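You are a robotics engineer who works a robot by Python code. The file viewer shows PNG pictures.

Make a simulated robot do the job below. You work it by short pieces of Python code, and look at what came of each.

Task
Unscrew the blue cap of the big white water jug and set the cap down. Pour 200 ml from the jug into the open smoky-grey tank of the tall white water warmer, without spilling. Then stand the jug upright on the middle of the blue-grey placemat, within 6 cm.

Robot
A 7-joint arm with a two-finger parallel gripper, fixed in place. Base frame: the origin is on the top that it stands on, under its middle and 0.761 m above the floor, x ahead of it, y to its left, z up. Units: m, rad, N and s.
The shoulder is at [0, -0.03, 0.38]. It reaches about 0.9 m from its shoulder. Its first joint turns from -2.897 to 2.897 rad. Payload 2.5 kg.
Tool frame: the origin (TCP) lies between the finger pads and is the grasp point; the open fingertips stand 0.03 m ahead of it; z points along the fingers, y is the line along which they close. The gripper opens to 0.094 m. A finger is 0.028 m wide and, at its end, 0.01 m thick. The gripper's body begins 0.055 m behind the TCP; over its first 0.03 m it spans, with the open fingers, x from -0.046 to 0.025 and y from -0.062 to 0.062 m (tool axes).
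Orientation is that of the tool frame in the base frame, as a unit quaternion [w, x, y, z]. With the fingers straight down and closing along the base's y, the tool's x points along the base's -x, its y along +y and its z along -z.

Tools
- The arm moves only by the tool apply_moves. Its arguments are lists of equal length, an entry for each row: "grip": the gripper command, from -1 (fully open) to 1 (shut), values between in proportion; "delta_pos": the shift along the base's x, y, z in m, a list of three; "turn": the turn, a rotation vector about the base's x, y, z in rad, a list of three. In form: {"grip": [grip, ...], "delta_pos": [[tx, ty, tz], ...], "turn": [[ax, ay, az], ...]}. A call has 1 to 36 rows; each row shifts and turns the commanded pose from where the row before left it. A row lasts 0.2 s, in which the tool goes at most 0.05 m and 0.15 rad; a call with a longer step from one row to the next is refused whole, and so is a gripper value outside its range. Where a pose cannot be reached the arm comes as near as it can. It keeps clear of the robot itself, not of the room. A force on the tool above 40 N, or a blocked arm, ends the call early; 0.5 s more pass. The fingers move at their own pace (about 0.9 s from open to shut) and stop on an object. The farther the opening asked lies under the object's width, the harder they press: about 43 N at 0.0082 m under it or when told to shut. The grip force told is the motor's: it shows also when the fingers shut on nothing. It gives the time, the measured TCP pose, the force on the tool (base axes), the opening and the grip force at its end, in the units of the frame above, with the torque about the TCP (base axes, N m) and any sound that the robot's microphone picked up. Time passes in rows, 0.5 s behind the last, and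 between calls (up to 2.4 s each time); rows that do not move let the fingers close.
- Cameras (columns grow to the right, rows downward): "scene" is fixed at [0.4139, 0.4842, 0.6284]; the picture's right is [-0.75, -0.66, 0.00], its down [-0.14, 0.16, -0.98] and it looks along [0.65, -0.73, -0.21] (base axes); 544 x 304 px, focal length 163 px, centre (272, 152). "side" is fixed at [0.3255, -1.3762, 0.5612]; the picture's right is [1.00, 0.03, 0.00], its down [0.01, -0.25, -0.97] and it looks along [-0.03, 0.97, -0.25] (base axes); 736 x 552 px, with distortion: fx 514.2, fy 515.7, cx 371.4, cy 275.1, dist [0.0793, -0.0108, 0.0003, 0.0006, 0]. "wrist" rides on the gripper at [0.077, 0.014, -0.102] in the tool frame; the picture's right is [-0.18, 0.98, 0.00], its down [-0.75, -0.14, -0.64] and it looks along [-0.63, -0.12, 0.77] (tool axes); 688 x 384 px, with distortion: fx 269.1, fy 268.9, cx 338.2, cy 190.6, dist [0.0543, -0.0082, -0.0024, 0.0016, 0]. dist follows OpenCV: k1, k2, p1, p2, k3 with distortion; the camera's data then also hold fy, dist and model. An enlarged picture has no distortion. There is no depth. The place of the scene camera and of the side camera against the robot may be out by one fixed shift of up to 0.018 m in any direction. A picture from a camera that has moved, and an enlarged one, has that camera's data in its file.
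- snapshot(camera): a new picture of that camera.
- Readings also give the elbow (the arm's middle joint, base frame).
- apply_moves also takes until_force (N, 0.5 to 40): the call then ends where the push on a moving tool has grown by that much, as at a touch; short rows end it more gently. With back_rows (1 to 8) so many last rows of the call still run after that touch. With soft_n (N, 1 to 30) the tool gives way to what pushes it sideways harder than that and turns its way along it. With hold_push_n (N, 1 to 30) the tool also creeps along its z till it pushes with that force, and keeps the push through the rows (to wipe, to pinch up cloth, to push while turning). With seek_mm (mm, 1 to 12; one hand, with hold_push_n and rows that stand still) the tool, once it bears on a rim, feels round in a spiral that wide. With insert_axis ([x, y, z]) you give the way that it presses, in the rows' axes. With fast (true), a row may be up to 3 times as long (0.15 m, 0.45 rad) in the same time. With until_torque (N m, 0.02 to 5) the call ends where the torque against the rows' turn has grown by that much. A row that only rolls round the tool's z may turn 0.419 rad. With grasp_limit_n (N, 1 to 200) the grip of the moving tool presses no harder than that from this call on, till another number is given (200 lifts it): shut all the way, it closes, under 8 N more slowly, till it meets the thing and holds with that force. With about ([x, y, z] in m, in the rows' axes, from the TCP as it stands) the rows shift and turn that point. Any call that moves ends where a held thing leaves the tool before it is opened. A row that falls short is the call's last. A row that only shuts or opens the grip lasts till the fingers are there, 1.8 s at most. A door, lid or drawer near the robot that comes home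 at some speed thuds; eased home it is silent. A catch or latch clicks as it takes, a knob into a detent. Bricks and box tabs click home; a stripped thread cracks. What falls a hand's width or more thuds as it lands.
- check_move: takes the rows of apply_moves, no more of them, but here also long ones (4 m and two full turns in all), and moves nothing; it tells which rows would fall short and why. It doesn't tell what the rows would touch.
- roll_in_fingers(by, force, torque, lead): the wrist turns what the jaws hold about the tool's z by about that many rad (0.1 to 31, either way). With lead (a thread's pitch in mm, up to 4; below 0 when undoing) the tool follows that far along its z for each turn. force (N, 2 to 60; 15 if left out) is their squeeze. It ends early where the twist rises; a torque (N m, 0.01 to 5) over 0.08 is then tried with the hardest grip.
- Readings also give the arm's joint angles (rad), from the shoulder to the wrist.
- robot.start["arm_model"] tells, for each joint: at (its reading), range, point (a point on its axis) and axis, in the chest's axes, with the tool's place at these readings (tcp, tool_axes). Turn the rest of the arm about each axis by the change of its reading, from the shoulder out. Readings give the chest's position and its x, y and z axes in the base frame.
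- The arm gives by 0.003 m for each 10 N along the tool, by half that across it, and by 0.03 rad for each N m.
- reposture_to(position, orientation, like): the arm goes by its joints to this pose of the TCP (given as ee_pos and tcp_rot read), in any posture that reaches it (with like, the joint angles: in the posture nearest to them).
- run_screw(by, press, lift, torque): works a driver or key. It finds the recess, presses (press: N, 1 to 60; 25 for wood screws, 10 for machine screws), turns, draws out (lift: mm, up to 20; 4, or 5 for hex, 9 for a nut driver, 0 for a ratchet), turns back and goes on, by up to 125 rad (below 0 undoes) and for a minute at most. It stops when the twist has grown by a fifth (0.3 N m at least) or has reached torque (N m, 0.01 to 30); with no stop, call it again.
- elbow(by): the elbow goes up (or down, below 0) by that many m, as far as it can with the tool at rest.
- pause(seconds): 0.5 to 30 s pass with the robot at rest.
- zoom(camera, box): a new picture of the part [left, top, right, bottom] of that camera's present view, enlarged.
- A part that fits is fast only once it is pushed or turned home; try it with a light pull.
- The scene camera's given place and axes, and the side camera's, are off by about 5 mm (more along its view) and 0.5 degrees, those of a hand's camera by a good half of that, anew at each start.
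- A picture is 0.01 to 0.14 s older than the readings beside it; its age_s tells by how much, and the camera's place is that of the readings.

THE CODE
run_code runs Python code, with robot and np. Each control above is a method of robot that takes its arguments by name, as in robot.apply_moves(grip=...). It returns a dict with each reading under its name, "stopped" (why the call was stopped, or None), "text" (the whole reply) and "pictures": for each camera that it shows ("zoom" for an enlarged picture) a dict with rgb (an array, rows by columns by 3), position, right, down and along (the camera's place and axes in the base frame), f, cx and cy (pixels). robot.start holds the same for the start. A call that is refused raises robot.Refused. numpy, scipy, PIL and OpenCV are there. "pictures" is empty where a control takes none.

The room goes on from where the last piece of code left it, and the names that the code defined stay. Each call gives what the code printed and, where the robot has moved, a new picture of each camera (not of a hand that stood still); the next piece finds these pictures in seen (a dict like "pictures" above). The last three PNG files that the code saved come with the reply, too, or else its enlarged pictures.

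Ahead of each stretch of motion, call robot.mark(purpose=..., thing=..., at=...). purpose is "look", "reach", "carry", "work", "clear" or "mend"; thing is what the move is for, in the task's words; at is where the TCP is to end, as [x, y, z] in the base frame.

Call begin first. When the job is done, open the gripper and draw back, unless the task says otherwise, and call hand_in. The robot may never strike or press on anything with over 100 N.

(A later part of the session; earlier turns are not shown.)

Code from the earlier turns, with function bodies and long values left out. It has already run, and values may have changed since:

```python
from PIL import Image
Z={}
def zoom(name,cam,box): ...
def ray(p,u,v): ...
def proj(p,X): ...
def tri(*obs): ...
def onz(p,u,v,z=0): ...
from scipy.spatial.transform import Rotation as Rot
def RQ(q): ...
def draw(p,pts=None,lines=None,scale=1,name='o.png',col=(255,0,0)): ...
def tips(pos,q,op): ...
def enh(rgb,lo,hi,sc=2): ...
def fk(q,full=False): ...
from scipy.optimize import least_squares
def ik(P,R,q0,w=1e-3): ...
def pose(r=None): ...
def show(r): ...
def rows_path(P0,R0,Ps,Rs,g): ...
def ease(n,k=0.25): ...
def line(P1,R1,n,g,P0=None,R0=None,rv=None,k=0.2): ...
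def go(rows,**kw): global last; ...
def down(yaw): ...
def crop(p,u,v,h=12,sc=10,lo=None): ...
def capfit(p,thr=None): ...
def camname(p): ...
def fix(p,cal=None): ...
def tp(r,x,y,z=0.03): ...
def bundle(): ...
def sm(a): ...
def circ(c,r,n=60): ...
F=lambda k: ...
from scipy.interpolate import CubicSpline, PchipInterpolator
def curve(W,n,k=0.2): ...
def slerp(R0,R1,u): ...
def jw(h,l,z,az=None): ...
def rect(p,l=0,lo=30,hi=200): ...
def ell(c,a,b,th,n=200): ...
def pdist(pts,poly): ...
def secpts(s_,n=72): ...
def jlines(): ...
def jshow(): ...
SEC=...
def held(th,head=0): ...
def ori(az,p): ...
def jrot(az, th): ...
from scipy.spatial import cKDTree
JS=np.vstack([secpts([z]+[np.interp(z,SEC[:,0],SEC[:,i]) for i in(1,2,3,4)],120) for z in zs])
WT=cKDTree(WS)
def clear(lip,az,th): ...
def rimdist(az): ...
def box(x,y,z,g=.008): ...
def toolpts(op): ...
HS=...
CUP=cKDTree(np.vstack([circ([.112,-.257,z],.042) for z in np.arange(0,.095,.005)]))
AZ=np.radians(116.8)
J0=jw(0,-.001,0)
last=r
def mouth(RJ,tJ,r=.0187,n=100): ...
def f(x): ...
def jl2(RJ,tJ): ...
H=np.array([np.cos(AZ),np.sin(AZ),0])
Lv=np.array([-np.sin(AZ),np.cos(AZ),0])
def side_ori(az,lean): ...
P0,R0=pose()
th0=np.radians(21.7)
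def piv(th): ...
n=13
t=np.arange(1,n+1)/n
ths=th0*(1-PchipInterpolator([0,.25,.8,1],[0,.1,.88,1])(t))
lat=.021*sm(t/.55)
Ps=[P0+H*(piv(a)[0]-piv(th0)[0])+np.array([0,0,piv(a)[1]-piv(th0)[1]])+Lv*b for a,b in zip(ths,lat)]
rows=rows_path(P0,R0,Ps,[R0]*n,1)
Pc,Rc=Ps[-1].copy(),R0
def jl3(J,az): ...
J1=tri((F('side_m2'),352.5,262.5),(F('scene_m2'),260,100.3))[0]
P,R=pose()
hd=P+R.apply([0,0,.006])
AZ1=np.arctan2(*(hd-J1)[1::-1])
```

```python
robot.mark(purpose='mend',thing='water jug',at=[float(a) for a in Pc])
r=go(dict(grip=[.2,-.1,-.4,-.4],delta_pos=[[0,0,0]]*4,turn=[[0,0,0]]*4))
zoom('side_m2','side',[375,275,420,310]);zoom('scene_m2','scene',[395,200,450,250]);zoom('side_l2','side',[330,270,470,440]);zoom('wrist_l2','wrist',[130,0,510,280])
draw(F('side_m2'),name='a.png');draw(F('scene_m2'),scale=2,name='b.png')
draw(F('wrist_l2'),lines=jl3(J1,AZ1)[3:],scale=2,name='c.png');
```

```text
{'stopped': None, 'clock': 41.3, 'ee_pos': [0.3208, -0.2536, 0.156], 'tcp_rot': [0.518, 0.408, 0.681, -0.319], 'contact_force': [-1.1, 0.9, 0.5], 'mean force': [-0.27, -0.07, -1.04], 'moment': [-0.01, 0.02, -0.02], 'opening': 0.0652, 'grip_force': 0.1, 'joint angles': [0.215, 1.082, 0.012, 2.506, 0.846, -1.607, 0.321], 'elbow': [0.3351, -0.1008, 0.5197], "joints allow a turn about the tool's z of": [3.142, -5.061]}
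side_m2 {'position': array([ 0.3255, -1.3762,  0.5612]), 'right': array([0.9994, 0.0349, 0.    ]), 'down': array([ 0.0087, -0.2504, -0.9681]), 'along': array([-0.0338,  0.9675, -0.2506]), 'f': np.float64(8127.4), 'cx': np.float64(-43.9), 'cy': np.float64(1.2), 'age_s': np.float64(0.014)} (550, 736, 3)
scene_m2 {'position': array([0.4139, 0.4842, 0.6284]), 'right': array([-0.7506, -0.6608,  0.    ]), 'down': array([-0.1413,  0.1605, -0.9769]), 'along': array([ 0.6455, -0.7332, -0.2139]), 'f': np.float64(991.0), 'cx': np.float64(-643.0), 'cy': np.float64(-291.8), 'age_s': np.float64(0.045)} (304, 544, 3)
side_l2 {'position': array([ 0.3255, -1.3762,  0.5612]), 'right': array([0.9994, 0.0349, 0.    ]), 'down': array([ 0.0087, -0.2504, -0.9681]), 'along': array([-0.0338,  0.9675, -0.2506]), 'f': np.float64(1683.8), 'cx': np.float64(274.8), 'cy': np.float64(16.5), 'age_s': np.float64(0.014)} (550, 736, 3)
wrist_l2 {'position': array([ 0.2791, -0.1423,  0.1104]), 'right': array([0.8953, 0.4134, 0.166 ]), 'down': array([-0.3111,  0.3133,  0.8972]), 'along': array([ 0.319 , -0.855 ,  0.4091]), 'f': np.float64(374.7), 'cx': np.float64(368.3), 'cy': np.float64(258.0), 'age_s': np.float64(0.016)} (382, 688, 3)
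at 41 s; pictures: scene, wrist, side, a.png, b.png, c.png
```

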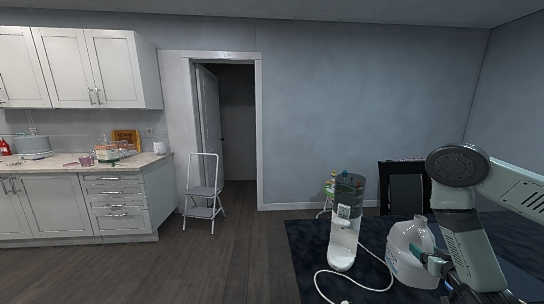

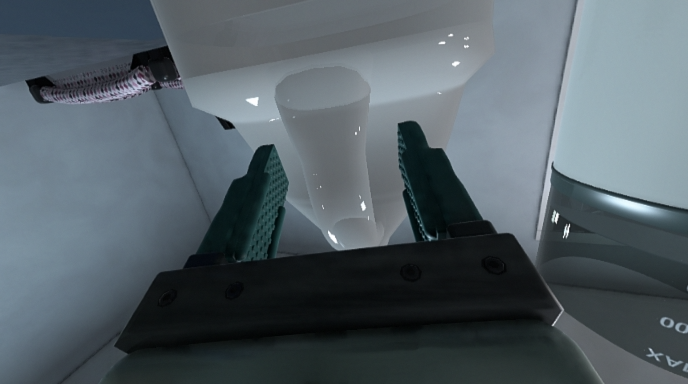

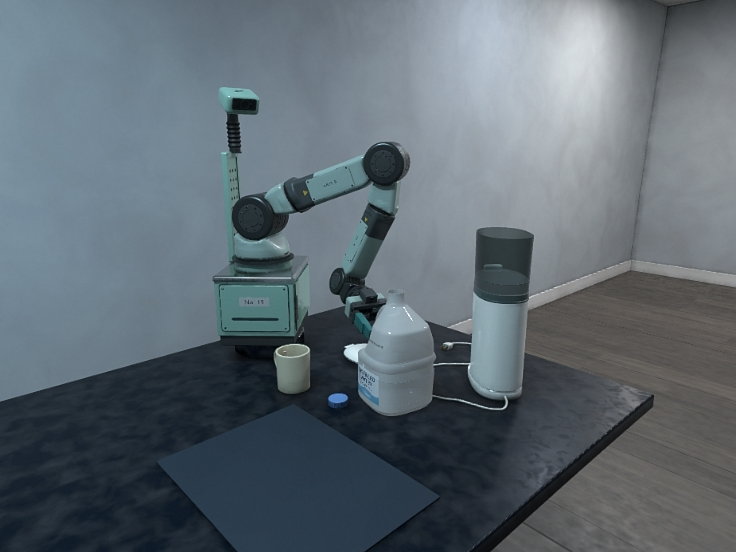

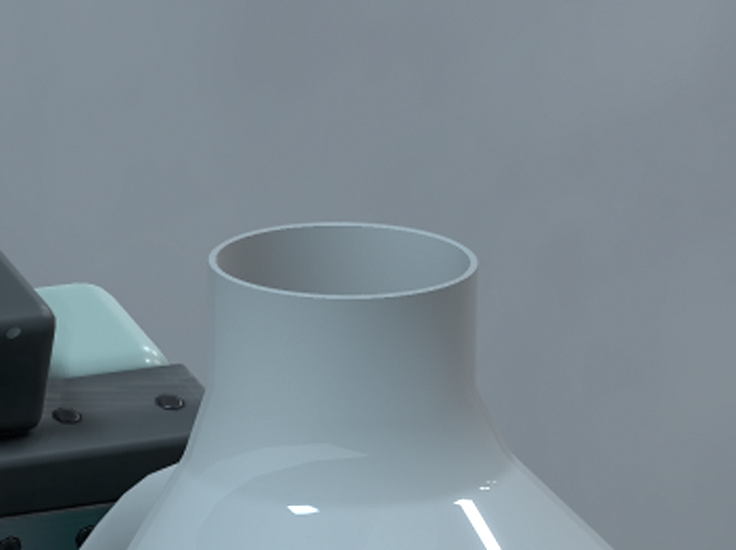

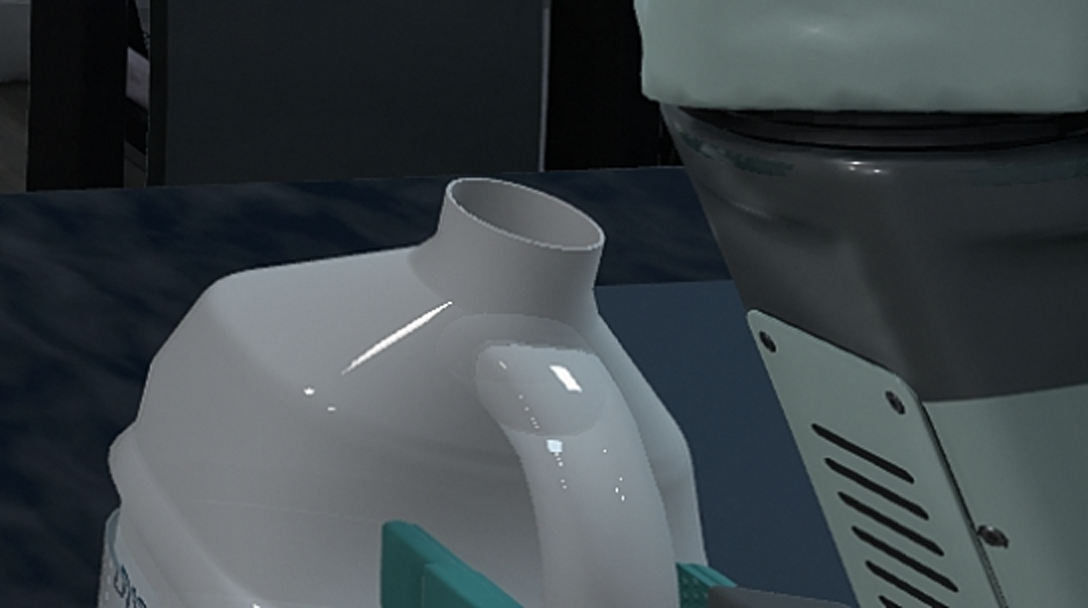

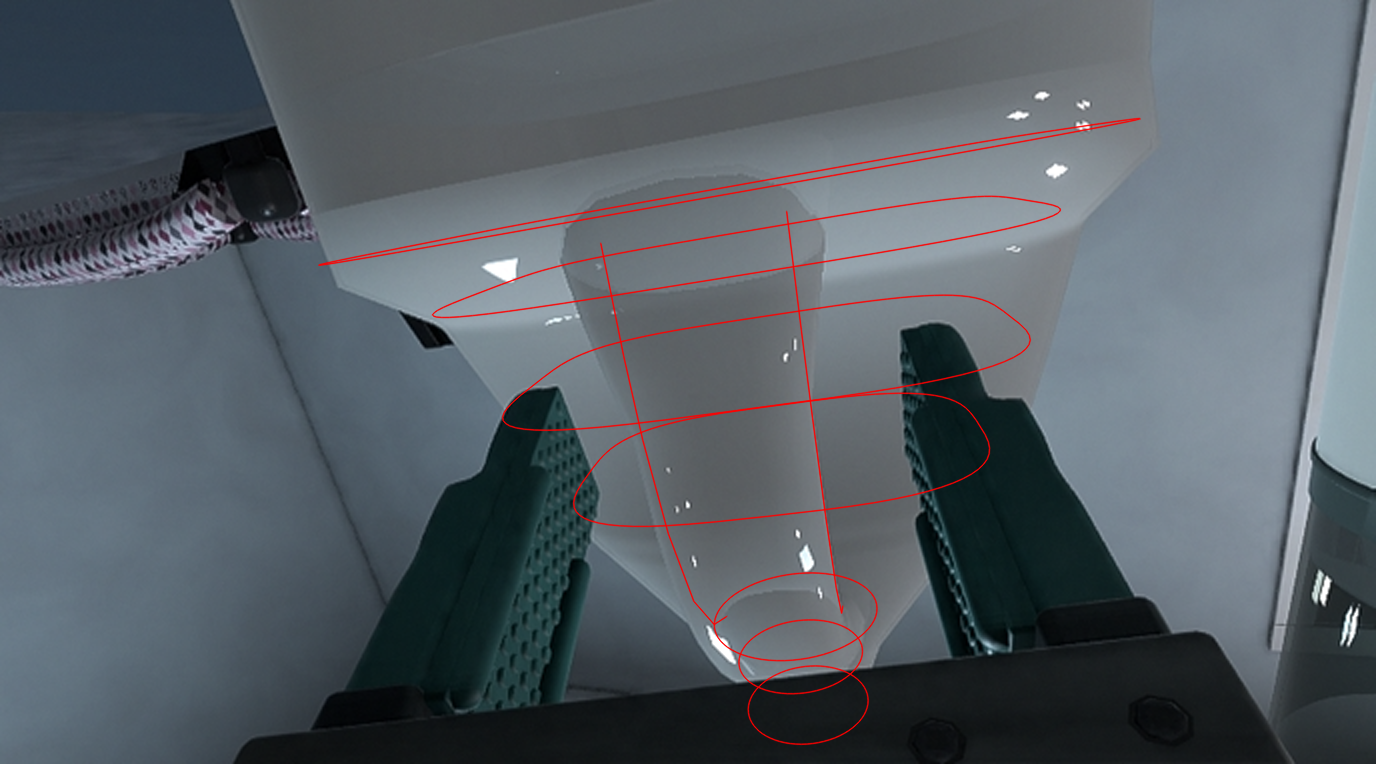

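```python
m=tri((F('side_m2'),343.5,260.5),(F('scene_m2'),262.5,106.8));print(m)
J0=m[0]*[1,1,0];AZ=np.radians(121.5)
H=np.array([np.cos(AZ),np.sin(AZ),0]);Lv=np.array([-np.sin(AZ),np.cos(AZ),0])
draw(F('wrist_l2'),lines=jl3(J0,AZ)[3:],scale=2,name='c.png')
JT=cKDTree(jw(*np.vstack([JS,HS]).T))
PED=cKDTree(box((-.11,.11),(-.14,.08),(0,.23),.01))
def toolpts(op):
    return np.vstack([box((-.014,.014),(s_*op/2,s_*(op/2+.010)),(0,.03),.004) if s_>0 else box((-.014,.014),(-op/2-.010,-op/2),(0,.03),.004) for s_ in(1,-1)]+
      [box((-.014,.014),(op/2-.002,op/2+.014),(-.055,.001),.004),box((-.014,.014),(-op/2-.014,-op/2+.002),(-.055,.001),.004),
       box((-.025,.025),(-.051,.051),(-.11,-.055),.005),box((-.046,-.025),(-.018,.018),(-.10,-.055),.005),
      box((.06,.1),(-.005,.035),(-.135,-.09)),box((-.05,.05),(-.05,.05),(-.26,-.11),.015)])
P0,R0=pose();g0=jrot(AZ-np.pi,0).inv().apply(P0-J0);z0=R0.apply([0,0,1]);psi0=np.degrees(np.arctan2(z0[1],z0[0])-(AZ-np.pi));p0=np.degrees(-np.arcsin(z0[2]));print(g0,psi0,p0)
def kf(h,l,z,psi,p,ro): return jw(h,l,z),ori(AZ-np.pi+np.radians(psi),np.radians(p))*Rot.from_rotvec([0,0,np.radians(ro)])
K=np.array([[g0[0],g0[1],g0[2],psi0,p0,0],[.074,-.002,.164,-10,42,0],[.098,.0,.178,0,66,0],[.112,.04,.184,42,64,0],[.085,.078,.178,80,38,8],[.061,.075,.165,90,0,17]])
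tk=[0,.17,.36,.56,.78,1];n=28
def plan(K,tk,n):
    u=ease(n,.08);A=PchipInterpolator(tk,K)(u);o=[kf(*a) for a in A];return [a for a,b in o],[b for a,b in o],u
Ps,Rs,u=plan(K,tk,n);ops=np.interp(u,[0,.45,.9,1],[.066,.066,.033,.033])
rows=rows_path(P0,R0,Ps,Rs,1-ops/.047)
q=np.array(last['joint angles'])
for P,R,op in zip(Ps,Rs,ops):
    X=P+R.apply(toolpts(op));q,e=ik(P,R,q)
    print(P.round(3),'jug',round(JT.query(X)[0].min(),3),'cup',round(CUP.query(X)[0].min(),3),'ped',round(PED.query(X)[0].min(),3),round(X[:,2].min(),3),q.round(2),round(e,4))
print(np.linalg.norm(rows['turn'],axis=1).round(3),robot.check_move(**rows)['text'])
```

```text
(array([ 0.3541, -0.3073,  0.2539]), [array([-0.0002,  0.    ,  0.    ]), array([ 0.0002, -0.    , -0.    ])])
[0.0632 0.0003 0.156 ] -4.052636442303894 15.073585666426682
[ 0.321 -0.253  0.156] jug 0.001 cup 0.112 ped 0.049 0.087 [ 0.23  1.05  0.02  2.51  0.85 -1.56  0.31] 0.0
[ 0.321 -0.252  0.158] jug 0.002 cup 0.12 ped 0.057 0.099 [ 0.25  0.99  0.05  2.52  0.85 -1.45  0.26] 0.0
[ 0.32  -0.249  0.159] jug 0.0 cup 0.126 ped 0.066 0.114 [ 0.29  0.9   0.08  2.52  0.86 -1.3   0.2 ] 0.0
[ 0.319 -0.247  0.161] jug 0.0 cup 0.131 ped 0.08 0.129 [ 0.33  0.83  0.1   2.53  0.87 -1.16  0.14] 0.0
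[ 0.318 -0.244  0.163] jug 0.003 cup 0.132 ped 0.095 0.133 [ 0.36  0.76  0.11  2.53  0.88 -1.02  0.08] 0.0
[ 0.316 -0.241  0.166] jug 0.007 cup 0.132 ped 0.104 0.134 [ 0.4   0.69  0.12  2.53  0.88 -0.88  0.01] 0.0
[ 0.313 -0.237  0.169] jug 0.013 cup 0.131 ped 0.109 0.136 [ 0.44  0.63  0.12  2.52  0.88 -0.72 -0.06] 0.0
[ 0.31  -0.233  0.172] jug 0.017 cup 0.128 ped 0.112 0.139 [ 0.47  0.57  0.1   2.51  0.88 -0.56 -0.15] 0.0
[ 0.307 -0.228  0.175] jug 0.017 cup 0.126 ped 0.113 0.142 [ 0.48  0.53  0.08  2.51  0.89 -0.42 -0.24] 0.0
[ 0.304 -0.225  0.177] jug 0.02 cup 0.125 ped 0.113 0.144 [ 0.5   0.51  0.06  2.51  0.86 -0.35 -0.29] 0.0
[ 0.3   -0.223  0.179] jug 0.021 cup 0.124 ped 0.108 0.146 [ 0.54  0.5   0.1   2.53  0.77 -0.35 -0.29] 0.0
[ 0.293 -0.223  0.181] jug 0.023 cup 0.121 ped 0.089 0.148 [ 0.64  0.49  0.16  2.56  0.61 -0.37 -0.28] 0.0
[ 0.284 -0.224  0.182] jug 0.026 cup 0.118 ped 0.066 0.149 [ 0.62  0.47  0.06  2.57  0.24 -0.32 -0.13] 0.0091
[ 0.274 -0.227  0.183] jug 0.029 cup 0.117 ped 0.049 0.15 [ 0.65  0.47 -0.01  2.57 -0.2  -0.3   0.07] 0.0158
[ 0.265 -0.231  0.184] jug 0.031 cup 0.115 ped 0.04 0.151 [ 0.72  0.47 -0.03  2.57 -0.57 -0.33  0.2 ] 0.0182
[ 0.259 -0.235  0.184] jug 0.032 cup 0.115 ped 0.037 0.151 [ 0.74  0.48 -0.1   2.57 -0.86 -0.4   0.29] 0.0169
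[ 0.253 -0.241  0.183] jug 0.033 cup 0.116 ped 0.052 0.15 [ 0.69  0.51 -0.25  2.57 -1.09 -0.55  0.32] 0.0136
[ 0.248 -0.25   0.183] jug 0.034 cup 0.113 ped 0.074 0.149 [ 0.71  0.56 -0.35  2.57 -1.22 -0.73  0.24] 0.0057
[ 0.244 -0.259  0.181] jug 0.031 cup 0.101 ped 0.088 0.148 [ 0.81  0.62 -0.36  2.54 -1.34 -0.87  0.17] 0.0
[ 0.242 -0.268  0.18 ] jug 0.028 cup 0.084 ped 0.106 0.146 [ 0.89  0.68 -0.35  2.47 -1.48 -0.99  0.16] 0.0
[ 0.243 -0.274  0.178] jug 0.025 cup 0.07 ped 0.118 0.145 [ 0.96  0.75 -0.34  2.4  -1.58 -1.1   0.16] 0.0
[ 0.245 -0.278  0.177] jug 0.023 cup 0.058 ped 0.126 0.145 [ 1.01  0.81 -0.31  2.34 -1.64 -1.2   0.16] 0.0
[ 0.247 -0.282  0.175] jug 0.021 cup 0.045 ped 0.133 0.13 [ 1.06  0.87 -0.29  2.28 -1.69 -1.29  0.17] 0.0
[ 0.249 -0.285  0.173] jug 0.018 cup 0.031 ped 0.139 0.115 [ 1.11  0.94 -0.26  2.21 -1.74 -1.39  0.18] 0.0
[ 0.252 -0.289  0.171] jug 0.014 cup 0.017 ped 0.144 0.099 [ 1.15  1.01 -0.22  2.14 -1.78 -1.49  0.2 ] 0.0
[ 0.255 -0.292  0.168] jug 0.01 cup 0.004 ped 0.149 0.084 [ 1.19  1.09 -0.18  2.07 -1.81 -1.58  0.22] 0.0
[ 0.257 -0.294  0.166] jug 0.007 cup 0.003 ped 0.152 0.072 [ 1.22  1.15 -0.15  2.02 -1.83 -1.65  0.23] 0.0
[ 0.258 -0.294  0.165] jug 0.006 cup 0.004 ped 0.153 0.068 [ 1.23  1.17 -0.13  2.   -1.84 -1.68  0.24] 0.0
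[0.042 0.091 0.113 0.106 0.099 0.099 0.113 0.113 0.097 0.07  0.07  0.121 0.155 0.168 0.159 0.134 0.133 0.139 0.14  0.134 0.119 0.104 0.11  0.117
 0.123 0.128 0.101 0.042] would fall short: row 13, 14, 15, 16, 17, 18, 19, 20, 21, 22, 23, 24, 25 (row 13: joint 4 at its end (1 is at the shoulder); short by 0.006 m and 0.07 rad; another posture of the arm reaches the last pose)
at 41 s; pictures: scene, wrist, side, c.png
```

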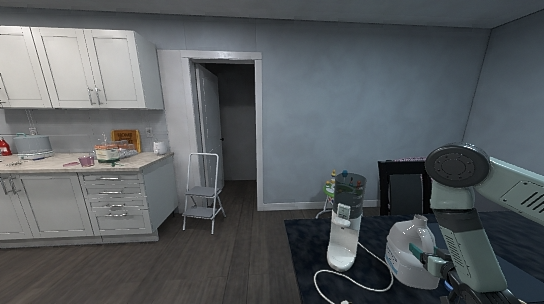

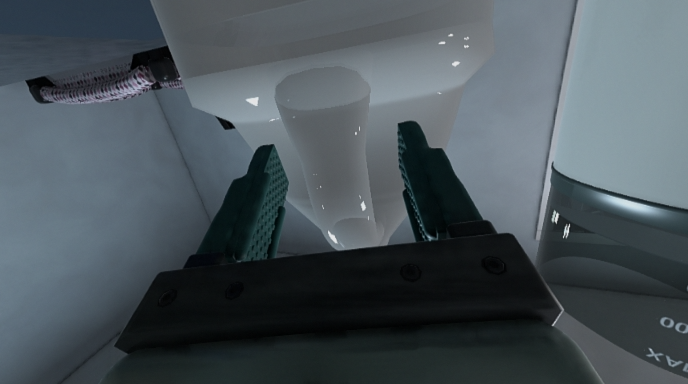

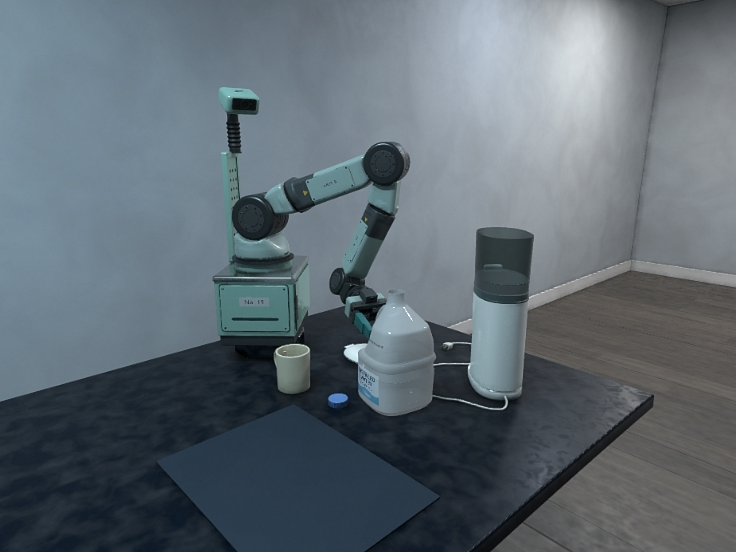

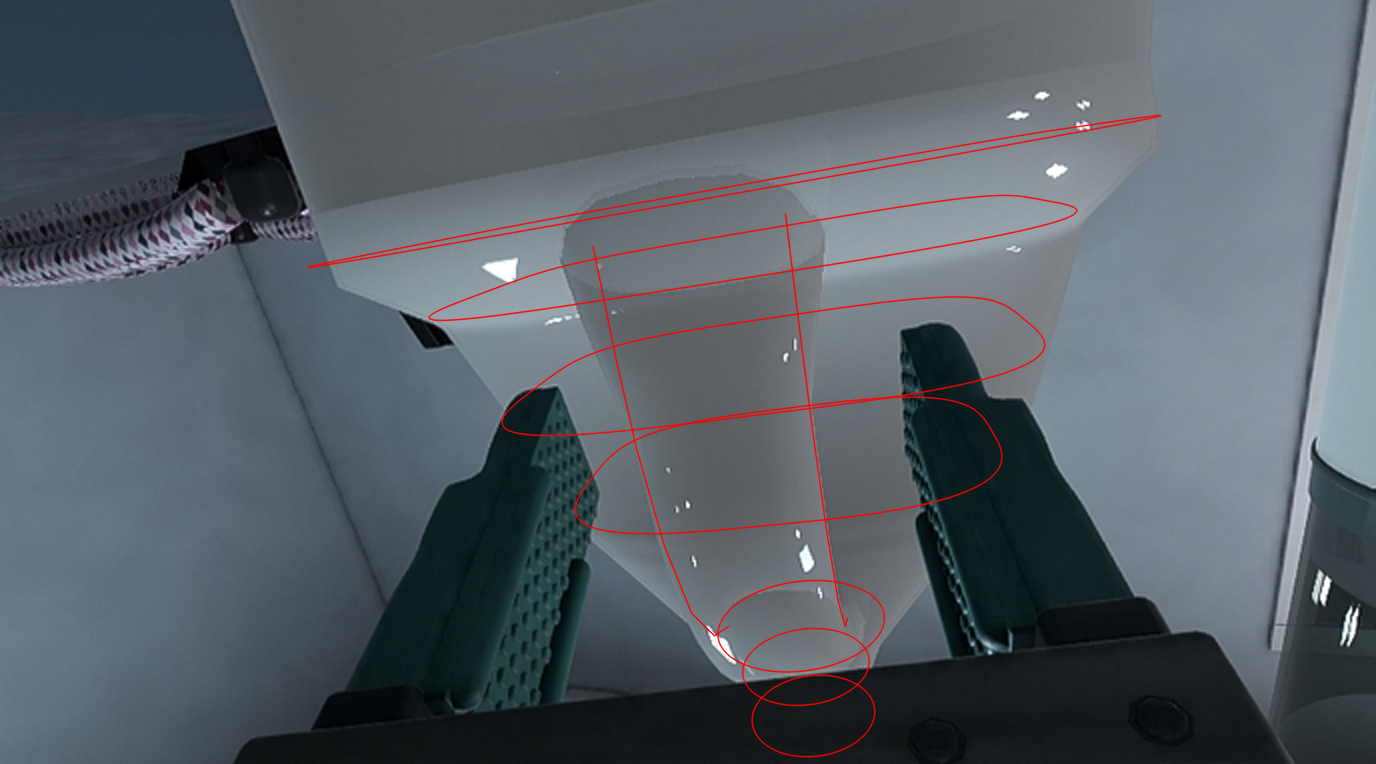

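```python
def hook_ori(az,lean): # tool z along -L, camera (tool x) up and leaning to the jug's axis
    return ori(az-np.pi/2,0)*Rot.from_rotvec([0,0,lean+np.pi])
LEAN=np.radians(17)
Rh=hook_ori(AZ,LEAN);print(jrot(AZ-np.pi,0).inv().apply(Rh.as_matrix().T).round(3))
Ph=jw(.060,.072,.163)
qe,e=ik(Ph,Rh,np.array([1.2,1.15,0,2,1.3,1.68,.24]));print(qe,e)
def tp_small(op):
    return np.vstack([box((-.014,.014),(s_*(op/2+.001),s_*(op/2+.011)),(-.055,.03),.012) if s_>0 else box((-.014,.014),(-op/2-.011,-op/2-.001),(-.055,.03),.012) for s_ in(1,-1)]+
      [box((-.025,.025),(-.056,.056),(-.1,-.055),.02),box((-.046,-.046),(-.018,.018),(-.10,-.055),.02),box((.067,.103),(.0,.03),(-.13,-.095),.03)])
qs=np.array(last['joint angles']);q_,e=ik(*pose(),qs);qs=q_
N=30;tt=np.arange(N+1)/N;ops=np.interp(tt,[0,.5,.85,1],[.066,.066,.031,.031]);TP=[tp_small(o) for o in ops]
need=np.interp(tt,[0,.06,.25,.85,1],[0,.002,.016,.016,.006])
from scipy.interpolate import BSpline
nc=10;kn=np.r_[[0]*3,np.linspace(0,1,nc-2),[1]*3];B=BSpline.design_matrix(tt,kn,3).toarray()
def Q(x): return B@np.vstack([qs,x.reshape(-1,7),qe])
def cost(x):
    q=Q(x);e=[(np.diff(q,axis=0)*[1,1,1.5,1,1.5,1,1]).ravel(),2*np.diff(q,2,axis=0).ravel(),30*np.maximum(0,q[:,3]-2.52)]
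    PP=[];c=[]
    for i in range(N+1):
        p,r=fk(q[i]);PP.append(p);X=p+TP[i]@r.T
        d=JT.query(X)[0];c+=[40*max(0,need[i]-d.min()),40*max(0,.035-CUP.query(X)[0].min())]
    PP=np.array(PP);e+=[c,6*np.diff(PP,axis=0).ravel(),15*np.diff(PP,2,axis=0).ravel()]
    return np.concatenate(e)
# start from a path that keeps the tips outside the handle
Pk=PchipInterpolator([0,.2,.45,.7,1],[pose()[0],jw(.085,0,.17),jw(.125,.01,.18),jw(.11,.07,.175),Ph])
tc=np.array([kn[i+1:i+4].mean() for i in range(nc)])[1:-1];x0=[]
for a in tc:
    ql=qs+(qe-qs)*a;q,e=ik(Pk(a),Rot.from_matrix(fk(ql)[1]),ql,w=.02);x0.append(q)
r=least_squares(cost,np.ravel(x0),diff_step=1e-3,max_nfev=25);q=Q(r.x)
Ps=[];Rs=[]
for i in range(1,N+1):
    p,rr=fk(q[i]);R=Rot.from_matrix(rr);Ps.append(p);Rs.append(R);X=p+R.apply(toolpts(ops[i]))
    print(jrot(AZ-np.pi,0).inv().apply(p-J0).round(3),'jug',round(JT.query(X)[0].min(),3),'cup',round(CUP.query(X)[0].min(),3),'ped',round(PED.query(X)[0].min(),3),q[i].round(2))
P0,R0=pose();rows=rows_path(P0,R0,Ps,Rs,1-ops[1:]/.047);print(np.linalg.norm(rows['turn'],axis=1).round(3),robot.check_move(**rows)['text'])
```

```text
[[-0.292 -0.     0.956]
 [-0.956  0.    -0.292]
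 [ 0.    -1.    -0.   ]]
[ 1.2594  1.1741 -0.0901  1.9951  1.2948  1.6437  0.249 ] 2.0469055791387247e-07
[0.064 0.003 0.159] jug 0.0 cup 0.119 ped 0.063 [ 0.22  1.01  0.04  2.49  0.93 -1.47  0.25]
[0.066 0.007 0.161] jug 0.0 cup 0.124 ped 0.082 [ 0.24  0.94  0.07  2.48  1.03 -1.34  0.17]
[0.069 0.01  0.162] jug 0.001 cup 0.124 ped 0.103 [ 0.26  0.88  0.1   2.45  1.13 -1.22  0.09]
[0.074 0.012 0.163] jug 0.001 cup 0.12 ped 0.124 [ 0.29  0.83  0.13  2.43  1.24 -1.12 -0.  ]
[0.079 0.014 0.164] jug 0.0 cup 0.113 ped 0.137 [ 0.34  0.78  0.17  2.4   1.36 -1.03 -0.1 ]
[0.086 0.014 0.165] jug 0.001 cup 0.108 ped 0.143 [ 0.4   0.75  0.22  2.38  1.48 -0.97 -0.2 ]
[0.092 0.014 0.165] jug 0.001 cup 0.105 ped 0.145 [ 0.47  0.72  0.28  2.35  1.6  -0.92 -0.29]
[0.098 0.014 0.165] jug 0.001 cup 0.104 ped 0.146 [ 0.56  0.7   0.35  2.33  1.72 -0.88 -0.39]
[0.105 0.013 0.165] jug 0.001 cup 0.104 ped 0.146 [ 0.65  0.7   0.43  2.31  1.82 -0.86 -0.47]
[0.109 0.012 0.164] jug 0.0 cup 0.104 ped 0.146 [ 0.75  0.7   0.51  2.29  1.91 -0.84 -0.53]
[0.107 0.008 0.162] jug 0.0 cup 0.105 ped 0.15 [ 0.84  0.7   0.56  2.27  1.95 -0.79 -0.55]
[0.096 0.003 0.157] jug 0.001 cup 0.11 ped 0.162 [ 0.89  0.71  0.57  2.26  1.94 -0.71 -0.5 ]
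[ 0.074 -0.006  0.148] jug 0.0 cup 0.126 ped 0.176 [ 0.9   0.71  0.51  2.25  1.83 -0.55 -0.38]
[ 0.051 -0.018  0.14 ] jug 0.0 cup 0.148 ped 0.186 [ 0.85  0.7   0.37  2.24  1.64 -0.32 -0.17]
[ 0.044 -0.026  0.137] jug 0.0 cup 0.157 ped 0.187 [ 0.77  0.69  0.19  2.23  1.4  -0.04  0.08]
[ 0.058 -0.019  0.139] jug 0.0 cup 0.148 ped 0.183 [0.69 0.67 0.   2.22 1.16 0.25 0.34]
[0.082 0.003 0.148] jug 0.0 cup 0.127 ped 0.168 [ 0.63  0.67 -0.16  2.21  0.95  0.51  0.55]
[0.102 0.028 0.158] jug 0.0 cup 0.104 ped 0.147 [ 0.63  0.67 -0.25  2.2   0.83  0.7   0.67]
[0.113 0.047 0.165] jug 0.016 cup 0.095 ped 0.13 [ 0.67  0.69 -0.29  2.19  0.79  0.84  0.71]
[0.117 0.058 0.169] jug 0.028 cup 0.092 ped 0.123 [ 0.74  0.71 -0.29  2.17  0.8   0.93  0.7 ]
[0.115 0.064 0.17 ] jug 0.033 cup 0.092 ped 0.125 [ 0.82  0.74 -0.27  2.15  0.84  1.01  0.66]
[0.11  0.068 0.169] jug 0.031 cup 0.094 ped 0.13 [ 0.9   0.78 -0.24  2.14  0.89  1.07  0.61]
[0.106 0.07  0.169] jug 0.029 cup 0.093 ped 0.135 [ 0.97  0.82 -0.22  2.12  0.94  1.14  0.56]
[0.1   0.071 0.168] jug 0.027 cup 0.086 ped 0.138 [ 1.03  0.86 -0.2   2.11  0.99  1.21  0.51]
[0.095 0.072 0.168] jug 0.025 cup 0.079 ped 0.14 [ 1.09  0.91 -0.18  2.09  1.04  1.28  0.47]
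[0.088 0.073 0.167] jug 0.023 cup 0.073 ped 0.142 [ 1.14  0.96 -0.16  2.07  1.09  1.35  0.42]
[0.082 0.073 0.167] jug 0.023 cup 0.068 ped 0.145 [ 1.18  1.01 -0.14  2.06  1.14  1.42  0.38]
[0.075 0.073 0.166] jug 0.02 cup 0.063 ped 0.147 [ 1.21  1.06 -0.13  2.04  1.19  1.49  0.33]
[0.067 0.073 0.164] jug 0.012 cup 0.052 ped 0.151 [ 1.24  1.12 -0.11  2.02  1.24  1.57  0.29]
[0.06  0.072 0.163] jug 0.004 cup 0.04 ped 0.154 [ 1.26  1.17 -0.09  2.    1.29  1.64  0.25]
[0.121 0.121 0.122 0.122 0.121 0.121 0.12  0.119 0.118 0.115 0.112 0.124 0.158 0.177 0.163 0.169 0.192 0.174 0.135 0.114 0.115 0.118 0.118 0.118
 0.118 0.118 0.118 0.118 0.118 0.117] every row is in reach
at 41 s; pictures: scene, wrist, side
```

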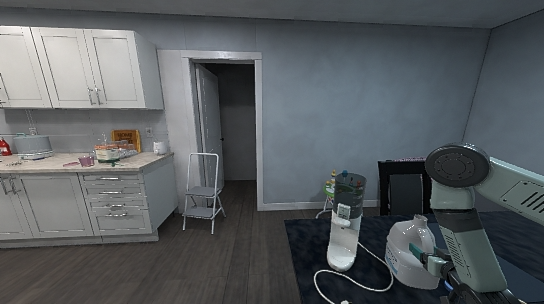

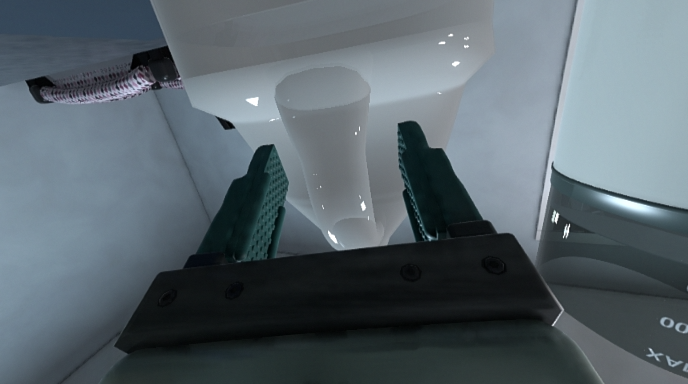

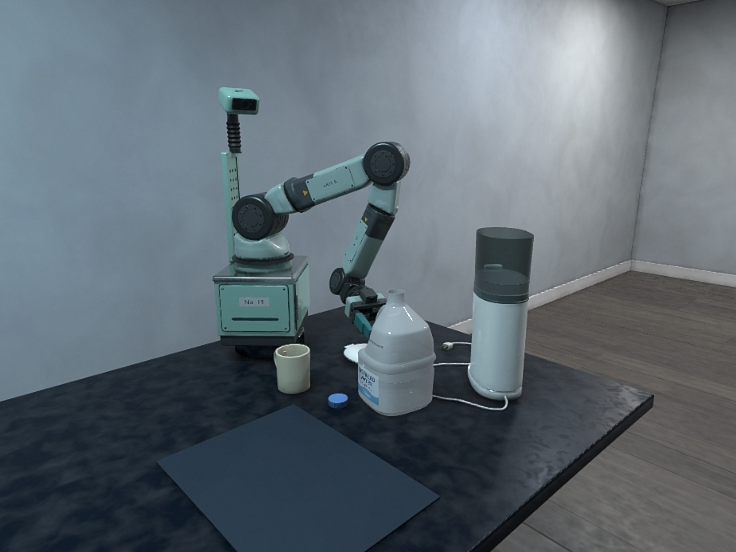

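```python
def inside(X):
    Y=jrot(AZ-np.pi,0).inv().apply(X-J0);a,b,w,e=[np.interp(Y[:,2],SEC[:,0],SEC[:,i]) for i in(1,2,3,4)]
    return ((np.abs((Y[:,0]-(a+b)/2)/((b-a)/2))**e+np.abs(Y[:,1]/w)**e<1)&(Y[:,2]<.255)).any()
K=np.array([[g0[0],g0[1],g0[2],psi0,p0,0],[.072,0,.160,-6,22,0],[.084,-.002,.167,-15,44,0],[.110,.0,.177,-32,74,0],[.122,.03,.180,-55,110,0],[.100,.068,.174,-79,149,8],[.060,.078,.163,-90,180,17]])
tk=[0,.05,.17,.35,.57,.8,1];n=28
Ps,Rs,u=plan(K,tk,n);ops=np.interp(u,[0,.45,.85,1],[.064,.064,.031,.031])
print((Rs[-1]*Rh.inv()).magnitude())
P0,R0=pose();rows=rows_path(P0,R0,Ps,Rs,1-ops/.047)
q=np.array(last['joint angles'])
for P,R,op in zip(Ps,Rs,ops):
    X=P+R.apply(toolpts(op));q,e=ik(P,R,q)
    print(P.round(3),'jug',round(JT.query(X)[0].min(),3),inside(X),'cup',round(CUP.query(X)[0].min(),3),'ped',round(PED.query(X)[0].min(),3),'warm',round(WT.query(X)[0].min(),3),q.round(2),round(e,4))
print(np.linalg.norm(rows['turn'],axis=1).round(3),robot.check_move(**rows)['text'])
```

```text
8.121767085755587e-17
[ 0.32  -0.252  0.157] jug 0.0 True cup 0.111 ped 0.045 warm 0.166 [ 0.22  1.06  0.02  2.51  0.84 -1.58  0.32] 0.0
[ 0.317 -0.247  0.159] jug 0.004 False cup 0.117 ped 0.048 warm 0.168 [ 0.24  1.    0.05  2.54  0.85 -1.5   0.29] 0.0
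[ 0.315 -0.243  0.162] jug 0.008 False cup 0.124 ped 0.057 warm 0.17 [ 0.27  0.92  0.08  2.55  0.87 -1.35  0.22] 0.0
[ 0.314 -0.239  0.164] jug 0.009 False cup 0.13 ped 0.08 warm 0.172 [ 0.31  0.82  0.12  2.54  0.91 -1.17  0.14] 0.0
[ 0.313 -0.236  0.166] jug 0.01 False cup 0.13 ped 0.104 warm 0.174 [ 0.35  0.73  0.14  2.52  0.99 -0.99  0.05] 0.0
[ 0.31  -0.232  0.168] jug 0.011 False cup 0.127 ped 0.119 warm 0.178 [ 0.39  0.67  0.15  2.5   1.08 -0.82 -0.04] 0.0
[ 0.307 -0.227  0.171] jug 0.008 False cup 0.124 ped 0.127 warm 0.181 [ 0.42  0.61  0.16  2.48  1.21 -0.68 -0.15] 0.0
[ 0.303 -0.222  0.173] jug 0.005 False cup 0.121 ped 0.132 warm 0.182 [ 0.45  0.57  0.16  2.45  1.37 -0.55 -0.3 ] 0.0
[ 0.3   -0.217  0.176] jug 0.005 False cup 0.121 ped 0.137 warm 0.185 [ 0.52  0.54  0.19  2.43  1.59 -0.46 -0.49] 0.0
[ 0.297 -0.214  0.177] jug 0.007 False cup 0.12 ped 0.139 warm 0.187 [ 0.64  0.53  0.27  2.4   1.83 -0.41 -0.71] 0.0
[ 0.294 -0.212  0.178] jug 0.009 False cup 0.116 ped 0.139 warm 0.191 [ 0.8   0.54  0.4   2.37  2.04 -0.41 -0.91] 0.0
[ 0.288 -0.212  0.179] jug 0.009 False cup 0.112 ped 0.137 warm 0.194 [ 0.98  0.56  0.53  2.36  2.21 -0.42 -1.07] 0.0
[ 0.282 -0.213  0.179] jug 0.009 False cup 0.109 ped 0.133 warm 0.198 [ 1.15  0.6   0.65  2.34  2.34 -0.44 -1.19] 0.0
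[ 0.276 -0.214  0.18 ] jug 0.011 False cup 0.106 ped 0.129 warm 0.204 [ 1.31  0.65  0.75  2.33  2.44 -0.45 -1.29] 0.0
[ 0.269 -0.217  0.18 ] jug 0.014 False cup 0.104 ped 0.125 warm 0.212 [ 1.45  0.71  0.84  2.33  2.52 -0.47 -1.37] 0.0
[ 0.264 -0.219  0.18 ] jug 0.018 False cup 0.103 ped 0.123 warm 0.218 [ 1.58  0.79  0.91  2.32  2.59 -0.49 -1.44] 0.0
[ 0.259 -0.224  0.18 ] jug 0.022 False cup 0.103 ped 0.121 warm 0.223 [ 1.7   0.87  0.96  2.3   2.65 -0.51 -1.49] 0.0
[ 0.254 -0.23   0.179] jug 0.024 False cup 0.102 ped 0.12 warm 0.232 [ 1.81  0.96  1.    2.29  2.7  -0.52 -1.52] 0.0
[ 0.25  -0.237  0.178] jug 0.024 False cup 0.103 ped 0.121 warm 0.242 [ 1.91  1.05  1.03  2.27  2.75 -0.54 -1.56] 0.0
[ 0.247 -0.245  0.177] jug 0.023 False cup 0.098 ped 0.123 warm 0.246 [ 2.    1.14  1.04  2.26  2.8  -0.55 -1.58] 0.0
[ 0.244 -0.252  0.175] jug 0.022 False cup 0.088 ped 0.126 warm 0.249 [ 2.07  1.24  1.06  2.23  2.84 -0.57 -1.61] 0.0
[ 0.244 -0.258  0.174] jug 0.023 False cup 0.08 ped 0.129 warm 0.25 [ 2.14  1.34  1.07  2.21  2.86 -0.6  -1.62] 0.0
[ 0.245 -0.265  0.172] jug 0.024 False cup 0.072 ped 0.131 warm 0.251 [ 2.2   1.46  1.09  2.18  2.86 -0.63 -1.61] 0.0
[ 0.246 -0.272  0.17 ] jug 0.025 False cup 0.066 ped 0.135 warm 0.251 [ 2.25  1.57  1.11  2.14  2.86 -0.67 -1.6 ] 0.0
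[ 0.248 -0.28   0.168] jug 0.023 False cup 0.061 ped 0.141 warm 0.25 [ 2.29  1.68  1.13  2.1   2.86 -0.71 -1.59] 0.0
[ 0.252 -0.288  0.166] jug 0.015 False cup 0.051 ped 0.147 warm 0.249 [ 2.33  1.79  1.15  2.05  2.86 -0.76 -1.58] 0.0
[ 0.255 -0.294  0.164] jug 0.009 False cup 0.043 ped 0.152 warm 0.248 [ 2.35  1.87  1.16  2.01  2.86 -0.8  -1.56] 0.0
[ 0.256 -0.297  0.163] jug 0.006 False cup 0.04 ped 0.155 warm 0.248 [ 2.35  1.91  1.17  1.99  2.86 -0.81 -1.56] 0.0
[0.031 0.073 0.116 0.136 0.139 0.13  0.128 0.127 0.128 0.128 0.129 0.129 0.129 0.13  0.13  0.131 0.139 0.148 0.151 0.149 0.142 0.131 0.124 0.121
 0.117 0.113 0.083 0.033] every row is in reach
at 41 s; pictures: scene, wrist, side
```

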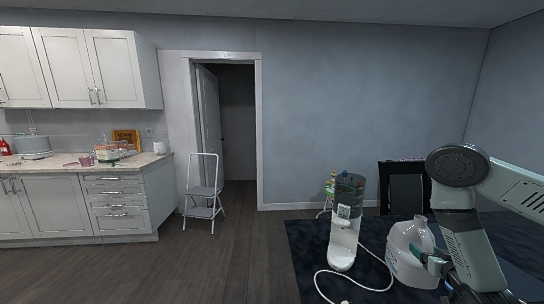

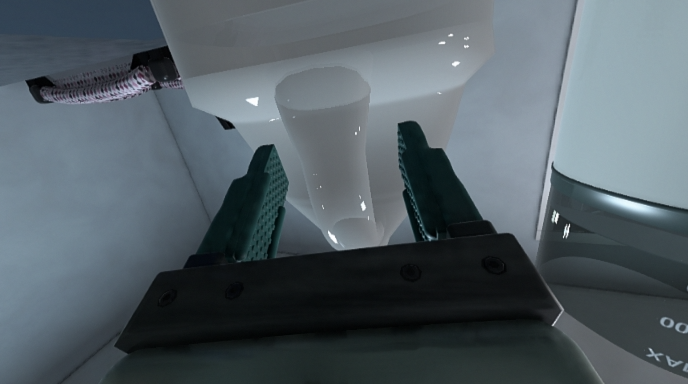

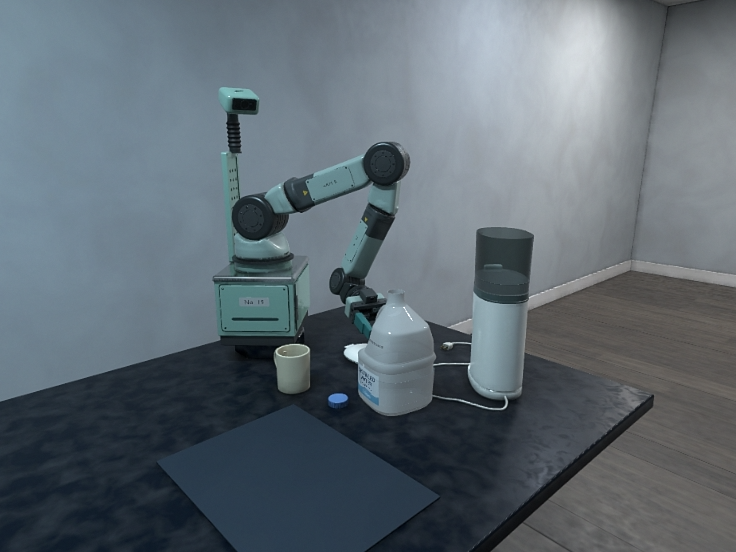

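```python
qs=np.array(last['joint angles']);qs,e=ik(*pose(),qs)
Ph=jw(.060,.078,.163);qe,e=ik(Ph,Rh,np.array([1.2,1.15,-.05,2,1.3,1.68,.24]))
KP=np.array([[g0[0],g0[1],g0[2]],[.073,0,.160],[.087,.0,.167],[.114,.004,.176],[.126,.03,.180],[.102,.068,.174],[.060,.078,.163]])
KQ=np.array([[qs[2],qs[4],qs[5],qs[6]],[.04,.86,-1.47,.28],[.06,1.0,-1.08,.12],[.04,1.2,-.45,.0],[0,1.28,.25,.1],[-.04,1.3,1.0,.2],[qe[2],qe[4],qe[5],qe[6]]])
n=28;u=ease(n,.08);A=PchipInterpolator(tk,np.c_[KP,KQ])(u);q=qs.copy();Ps=[];Rs=[];QQ=[]
for a in A:
    P=jw(*a[:3])
    def mk(x): return np.array([x[0],x[1],a[3],x[2],a[4],a[5],a[6]])
    r=least_squares(lambda x:fk(mk(x))[0]-P,q[[0,1,3]]);q=mk(r.x);QQ.append(q);Ps.append(P);Rs.append(Rot.from_matrix(fk(q)[1]))
ops=np.interp(u,[0,.45,.85,1],[.064,.064,.031,.031])
P0,R0=pose();rows=rows_path(P0,R0,Ps,Rs,1-ops/.047)
q=np.array(last['joint angles'])
for P,R,op,qq in zip(Ps,Rs,ops,QQ):
    X=P+R.apply(toolpts(op));q,e=ik(P,R,q)
    print('jug',round(JT.query(X)[0].min(),3),inside(X),'cup',round(CUP.query(X)[0].min(),3),'ped',round(PED.query(X)[0].min(),3),qq.round(2),q.round(2),round(e,4))
print(np.linalg.norm(rows['turn'],axis=1).round(3));c=robot.check_move(**rows);print(c['text'],[k for k in c])
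```

```text
jug 0.0 True cup 0.111 ped 0.045 [ 0.22  1.06  0.02  2.51  0.85 -1.58  0.31] [ 0.22  1.06  0.02  2.51  0.84 -1.58  0.31] 0.0
jug 0.005 False cup 0.117 ped 0.047 [ 0.22  1.01  0.04  2.54  0.86 -1.5   0.29] [ 0.23  1.01  0.05  2.54  0.85 -1.5   0.28] 0.0
jug 0.01 False cup 0.122 ped 0.053 [ 0.22  0.94  0.05  2.55  0.88 -1.38  0.24] [ 0.25  0.94  0.08  2.55  0.88 -1.4   0.23] 0.0
jug 0.012 False cup 0.128 ped 0.066 [ 0.22  0.88  0.06  2.55  0.93 -1.26  0.19] [ 0.27  0.88  0.1   2.55  0.93 -1.29  0.16] 0.0
jug 0.012 False cup 0.128 ped 0.084 [ 0.22  0.81  0.06  2.54  0.98 -1.13  0.13] [ 0.29  0.82  0.13  2.54  0.99 -1.17  0.1 ] 0.0
jug 0.01 False cup 0.126 ped 0.099 [ 0.23  0.75  0.06  2.54  1.03 -1.    0.1 ] [ 0.32  0.75  0.16  2.54  1.04 -1.06  0.06] 0.0
jug 0.006 False cup 0.122 ped 0.109 [ 0.25  0.68  0.06  2.53  1.08 -0.86  0.06] [ 0.36  0.69  0.18  2.53  1.09 -0.93  0.02] 0.0
jug 0.004 False cup 0.118 ped 0.115 [ 0.27  0.63  0.05  2.53  1.13 -0.73  0.03] [ 0.4   0.63  0.2   2.53  1.15 -0.8  -0.02] 0.0
jug 0.005 False cup 0.116 ped 0.119 [ 0.31  0.57  0.05  2.52  1.17 -0.59  0.01] [ 0.46  0.58  0.21  2.52  1.2  -0.67 -0.05] 0.0
jug 0.006 False cup 0.116 ped 0.121 [ 0.36  0.53  0.04  2.52  1.2  -0.46  0.  ] [ 0.51  0.54  0.21  2.52  1.24 -0.54 -0.06] 0.0
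jug 0.007 False cup 0.113 ped 0.121 [ 0.41  0.5   0.03  2.51  1.22 -0.33  0.  ] [ 0.57  0.51  0.21  2.51  1.27 -0.41 -0.07] 0.0
jug 0.006 False cup 0.109 ped 0.12 [ 0.48  0.47  0.03  2.51  1.24 -0.21  0.02] [ 0.63  0.48  0.2   2.51  1.31 -0.29 -0.07] 0.0
jug 0.006 False cup 0.105 ped 0.117 [ 0.55  0.46  0.02  2.51  1.25 -0.09  0.04] [ 0.68  0.46  0.17  2.51  1.38 -0.16 -0.1 ] 0.0
jug 0.008 False cup 0.104 ped 0.114 [0.62 0.45 0.01 2.5  1.26 0.03 0.06] [ 0.6   0.45 -0.01  2.5   1.34  0.04 -0.01] 0.0
jug 0.013 False cup 0.103 ped 0.111 [0.7  0.46 0.01 2.49 1.27 0.15 0.08] [ 0.65  0.46 -0.05  2.49  1.32  0.17  0.04] 0.0
jug 0.018 False cup 0.103 ped 0.108 [ 0.78  0.47 -0.    2.48  1.28  0.27  0.1 ] [ 0.72  0.47 -0.07  2.48  1.31  0.3   0.07] 0.0
jug 0.022 False cup 0.104 ped 0.106 [ 0.87  0.5  -0.01  2.47  1.29  0.39  0.12] [ 0.8   0.5  -0.08  2.47  1.31  0.43  0.1 ] 0.0
jug 0.023 False cup 0.104 ped 0.106 [ 0.96  0.54 -0.01  2.45  1.29  0.52  0.14] [ 0.88  0.54 -0.09  2.45  1.32  0.56  0.12] 0.0
jug 0.022 False cup 0.105 ped 0.107 [ 1.04  0.59 -0.02  2.42  1.29  0.64  0.16] [ 0.97  0.59 -0.1   2.42  1.32  0.69  0.14] 0.0
jug 0.022 False cup 0.1 ped 0.109 [ 1.12  0.65 -0.03  2.39  1.3   0.77  0.17] [ 1.05  0.65 -0.1   2.39  1.32  0.81  0.16] 0.0
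jug 0.024 False cup 0.09 ped 0.112 [ 1.18  0.72 -0.03  2.36  1.3   0.89  0.19] [ 1.13  0.72 -0.1   2.36  1.32  0.93  0.18] 0.0
jug 0.025 False cup 0.081 ped 0.115 [ 1.23  0.79 -0.04  2.32  1.3   1.02  0.2 ] [ 1.2   0.79 -0.08  2.32  1.31  1.05  0.19] 0.0
jug 0.027 False cup 0.073 ped 0.12 [ 1.26  0.87 -0.05  2.27  1.3   1.15  0.21] [ 1.26  0.87 -0.06  2.27  1.3   1.15  0.21] 0.0
jug 0.029 False cup 0.066 ped 0.126 [ 1.28  0.95 -0.06  2.22  1.3   1.27  0.22] [ 1.31  0.95 -0.04  2.22  1.29  1.25  0.23] 0.0
jug 0.023 False cup 0.06 ped 0.134 [ 1.29  1.02 -0.08  2.16  1.3   1.4   0.23] [ 1.35  1.02 -0.01  2.16  1.27  1.34  0.25] 0.0
jug 0.015 False cup 0.051 ped 0.143 [ 1.28  1.1  -0.1   2.08  1.3   1.53  0.24] [1.38 1.09 0.02 2.08 1.24 1.43 0.27] 0.0
jug 0.008 False cup 0.043 ped 0.151 [ 1.26  1.15 -0.11  2.02  1.29  1.63  0.25] [1.39 1.15 0.04 2.02 1.22 1.5  0.29] 0.0
jug 0.006 False cup 0.04 ped 0.155 [ 1.25  1.18 -0.11  1.99  1.29  1.67  0.25] [1.4  1.17 0.05 1.99 1.21 1.52 0.29] 0.0
[0.029 0.067 0.084 0.087 0.093 0.101 0.111 0.121 0.129 0.134 0.138 0.143 0.148 0.151 0.153 0.153 0.158 0.163 0.164 0.161 0.155 0.146 0.138 0.129
 0.12  0.112 0.082 0.034]
every row is in reach ['stopped', 'text', 'every row is in reach', 'pictures']
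at 41 s; pictures: scene, wrist, side
```

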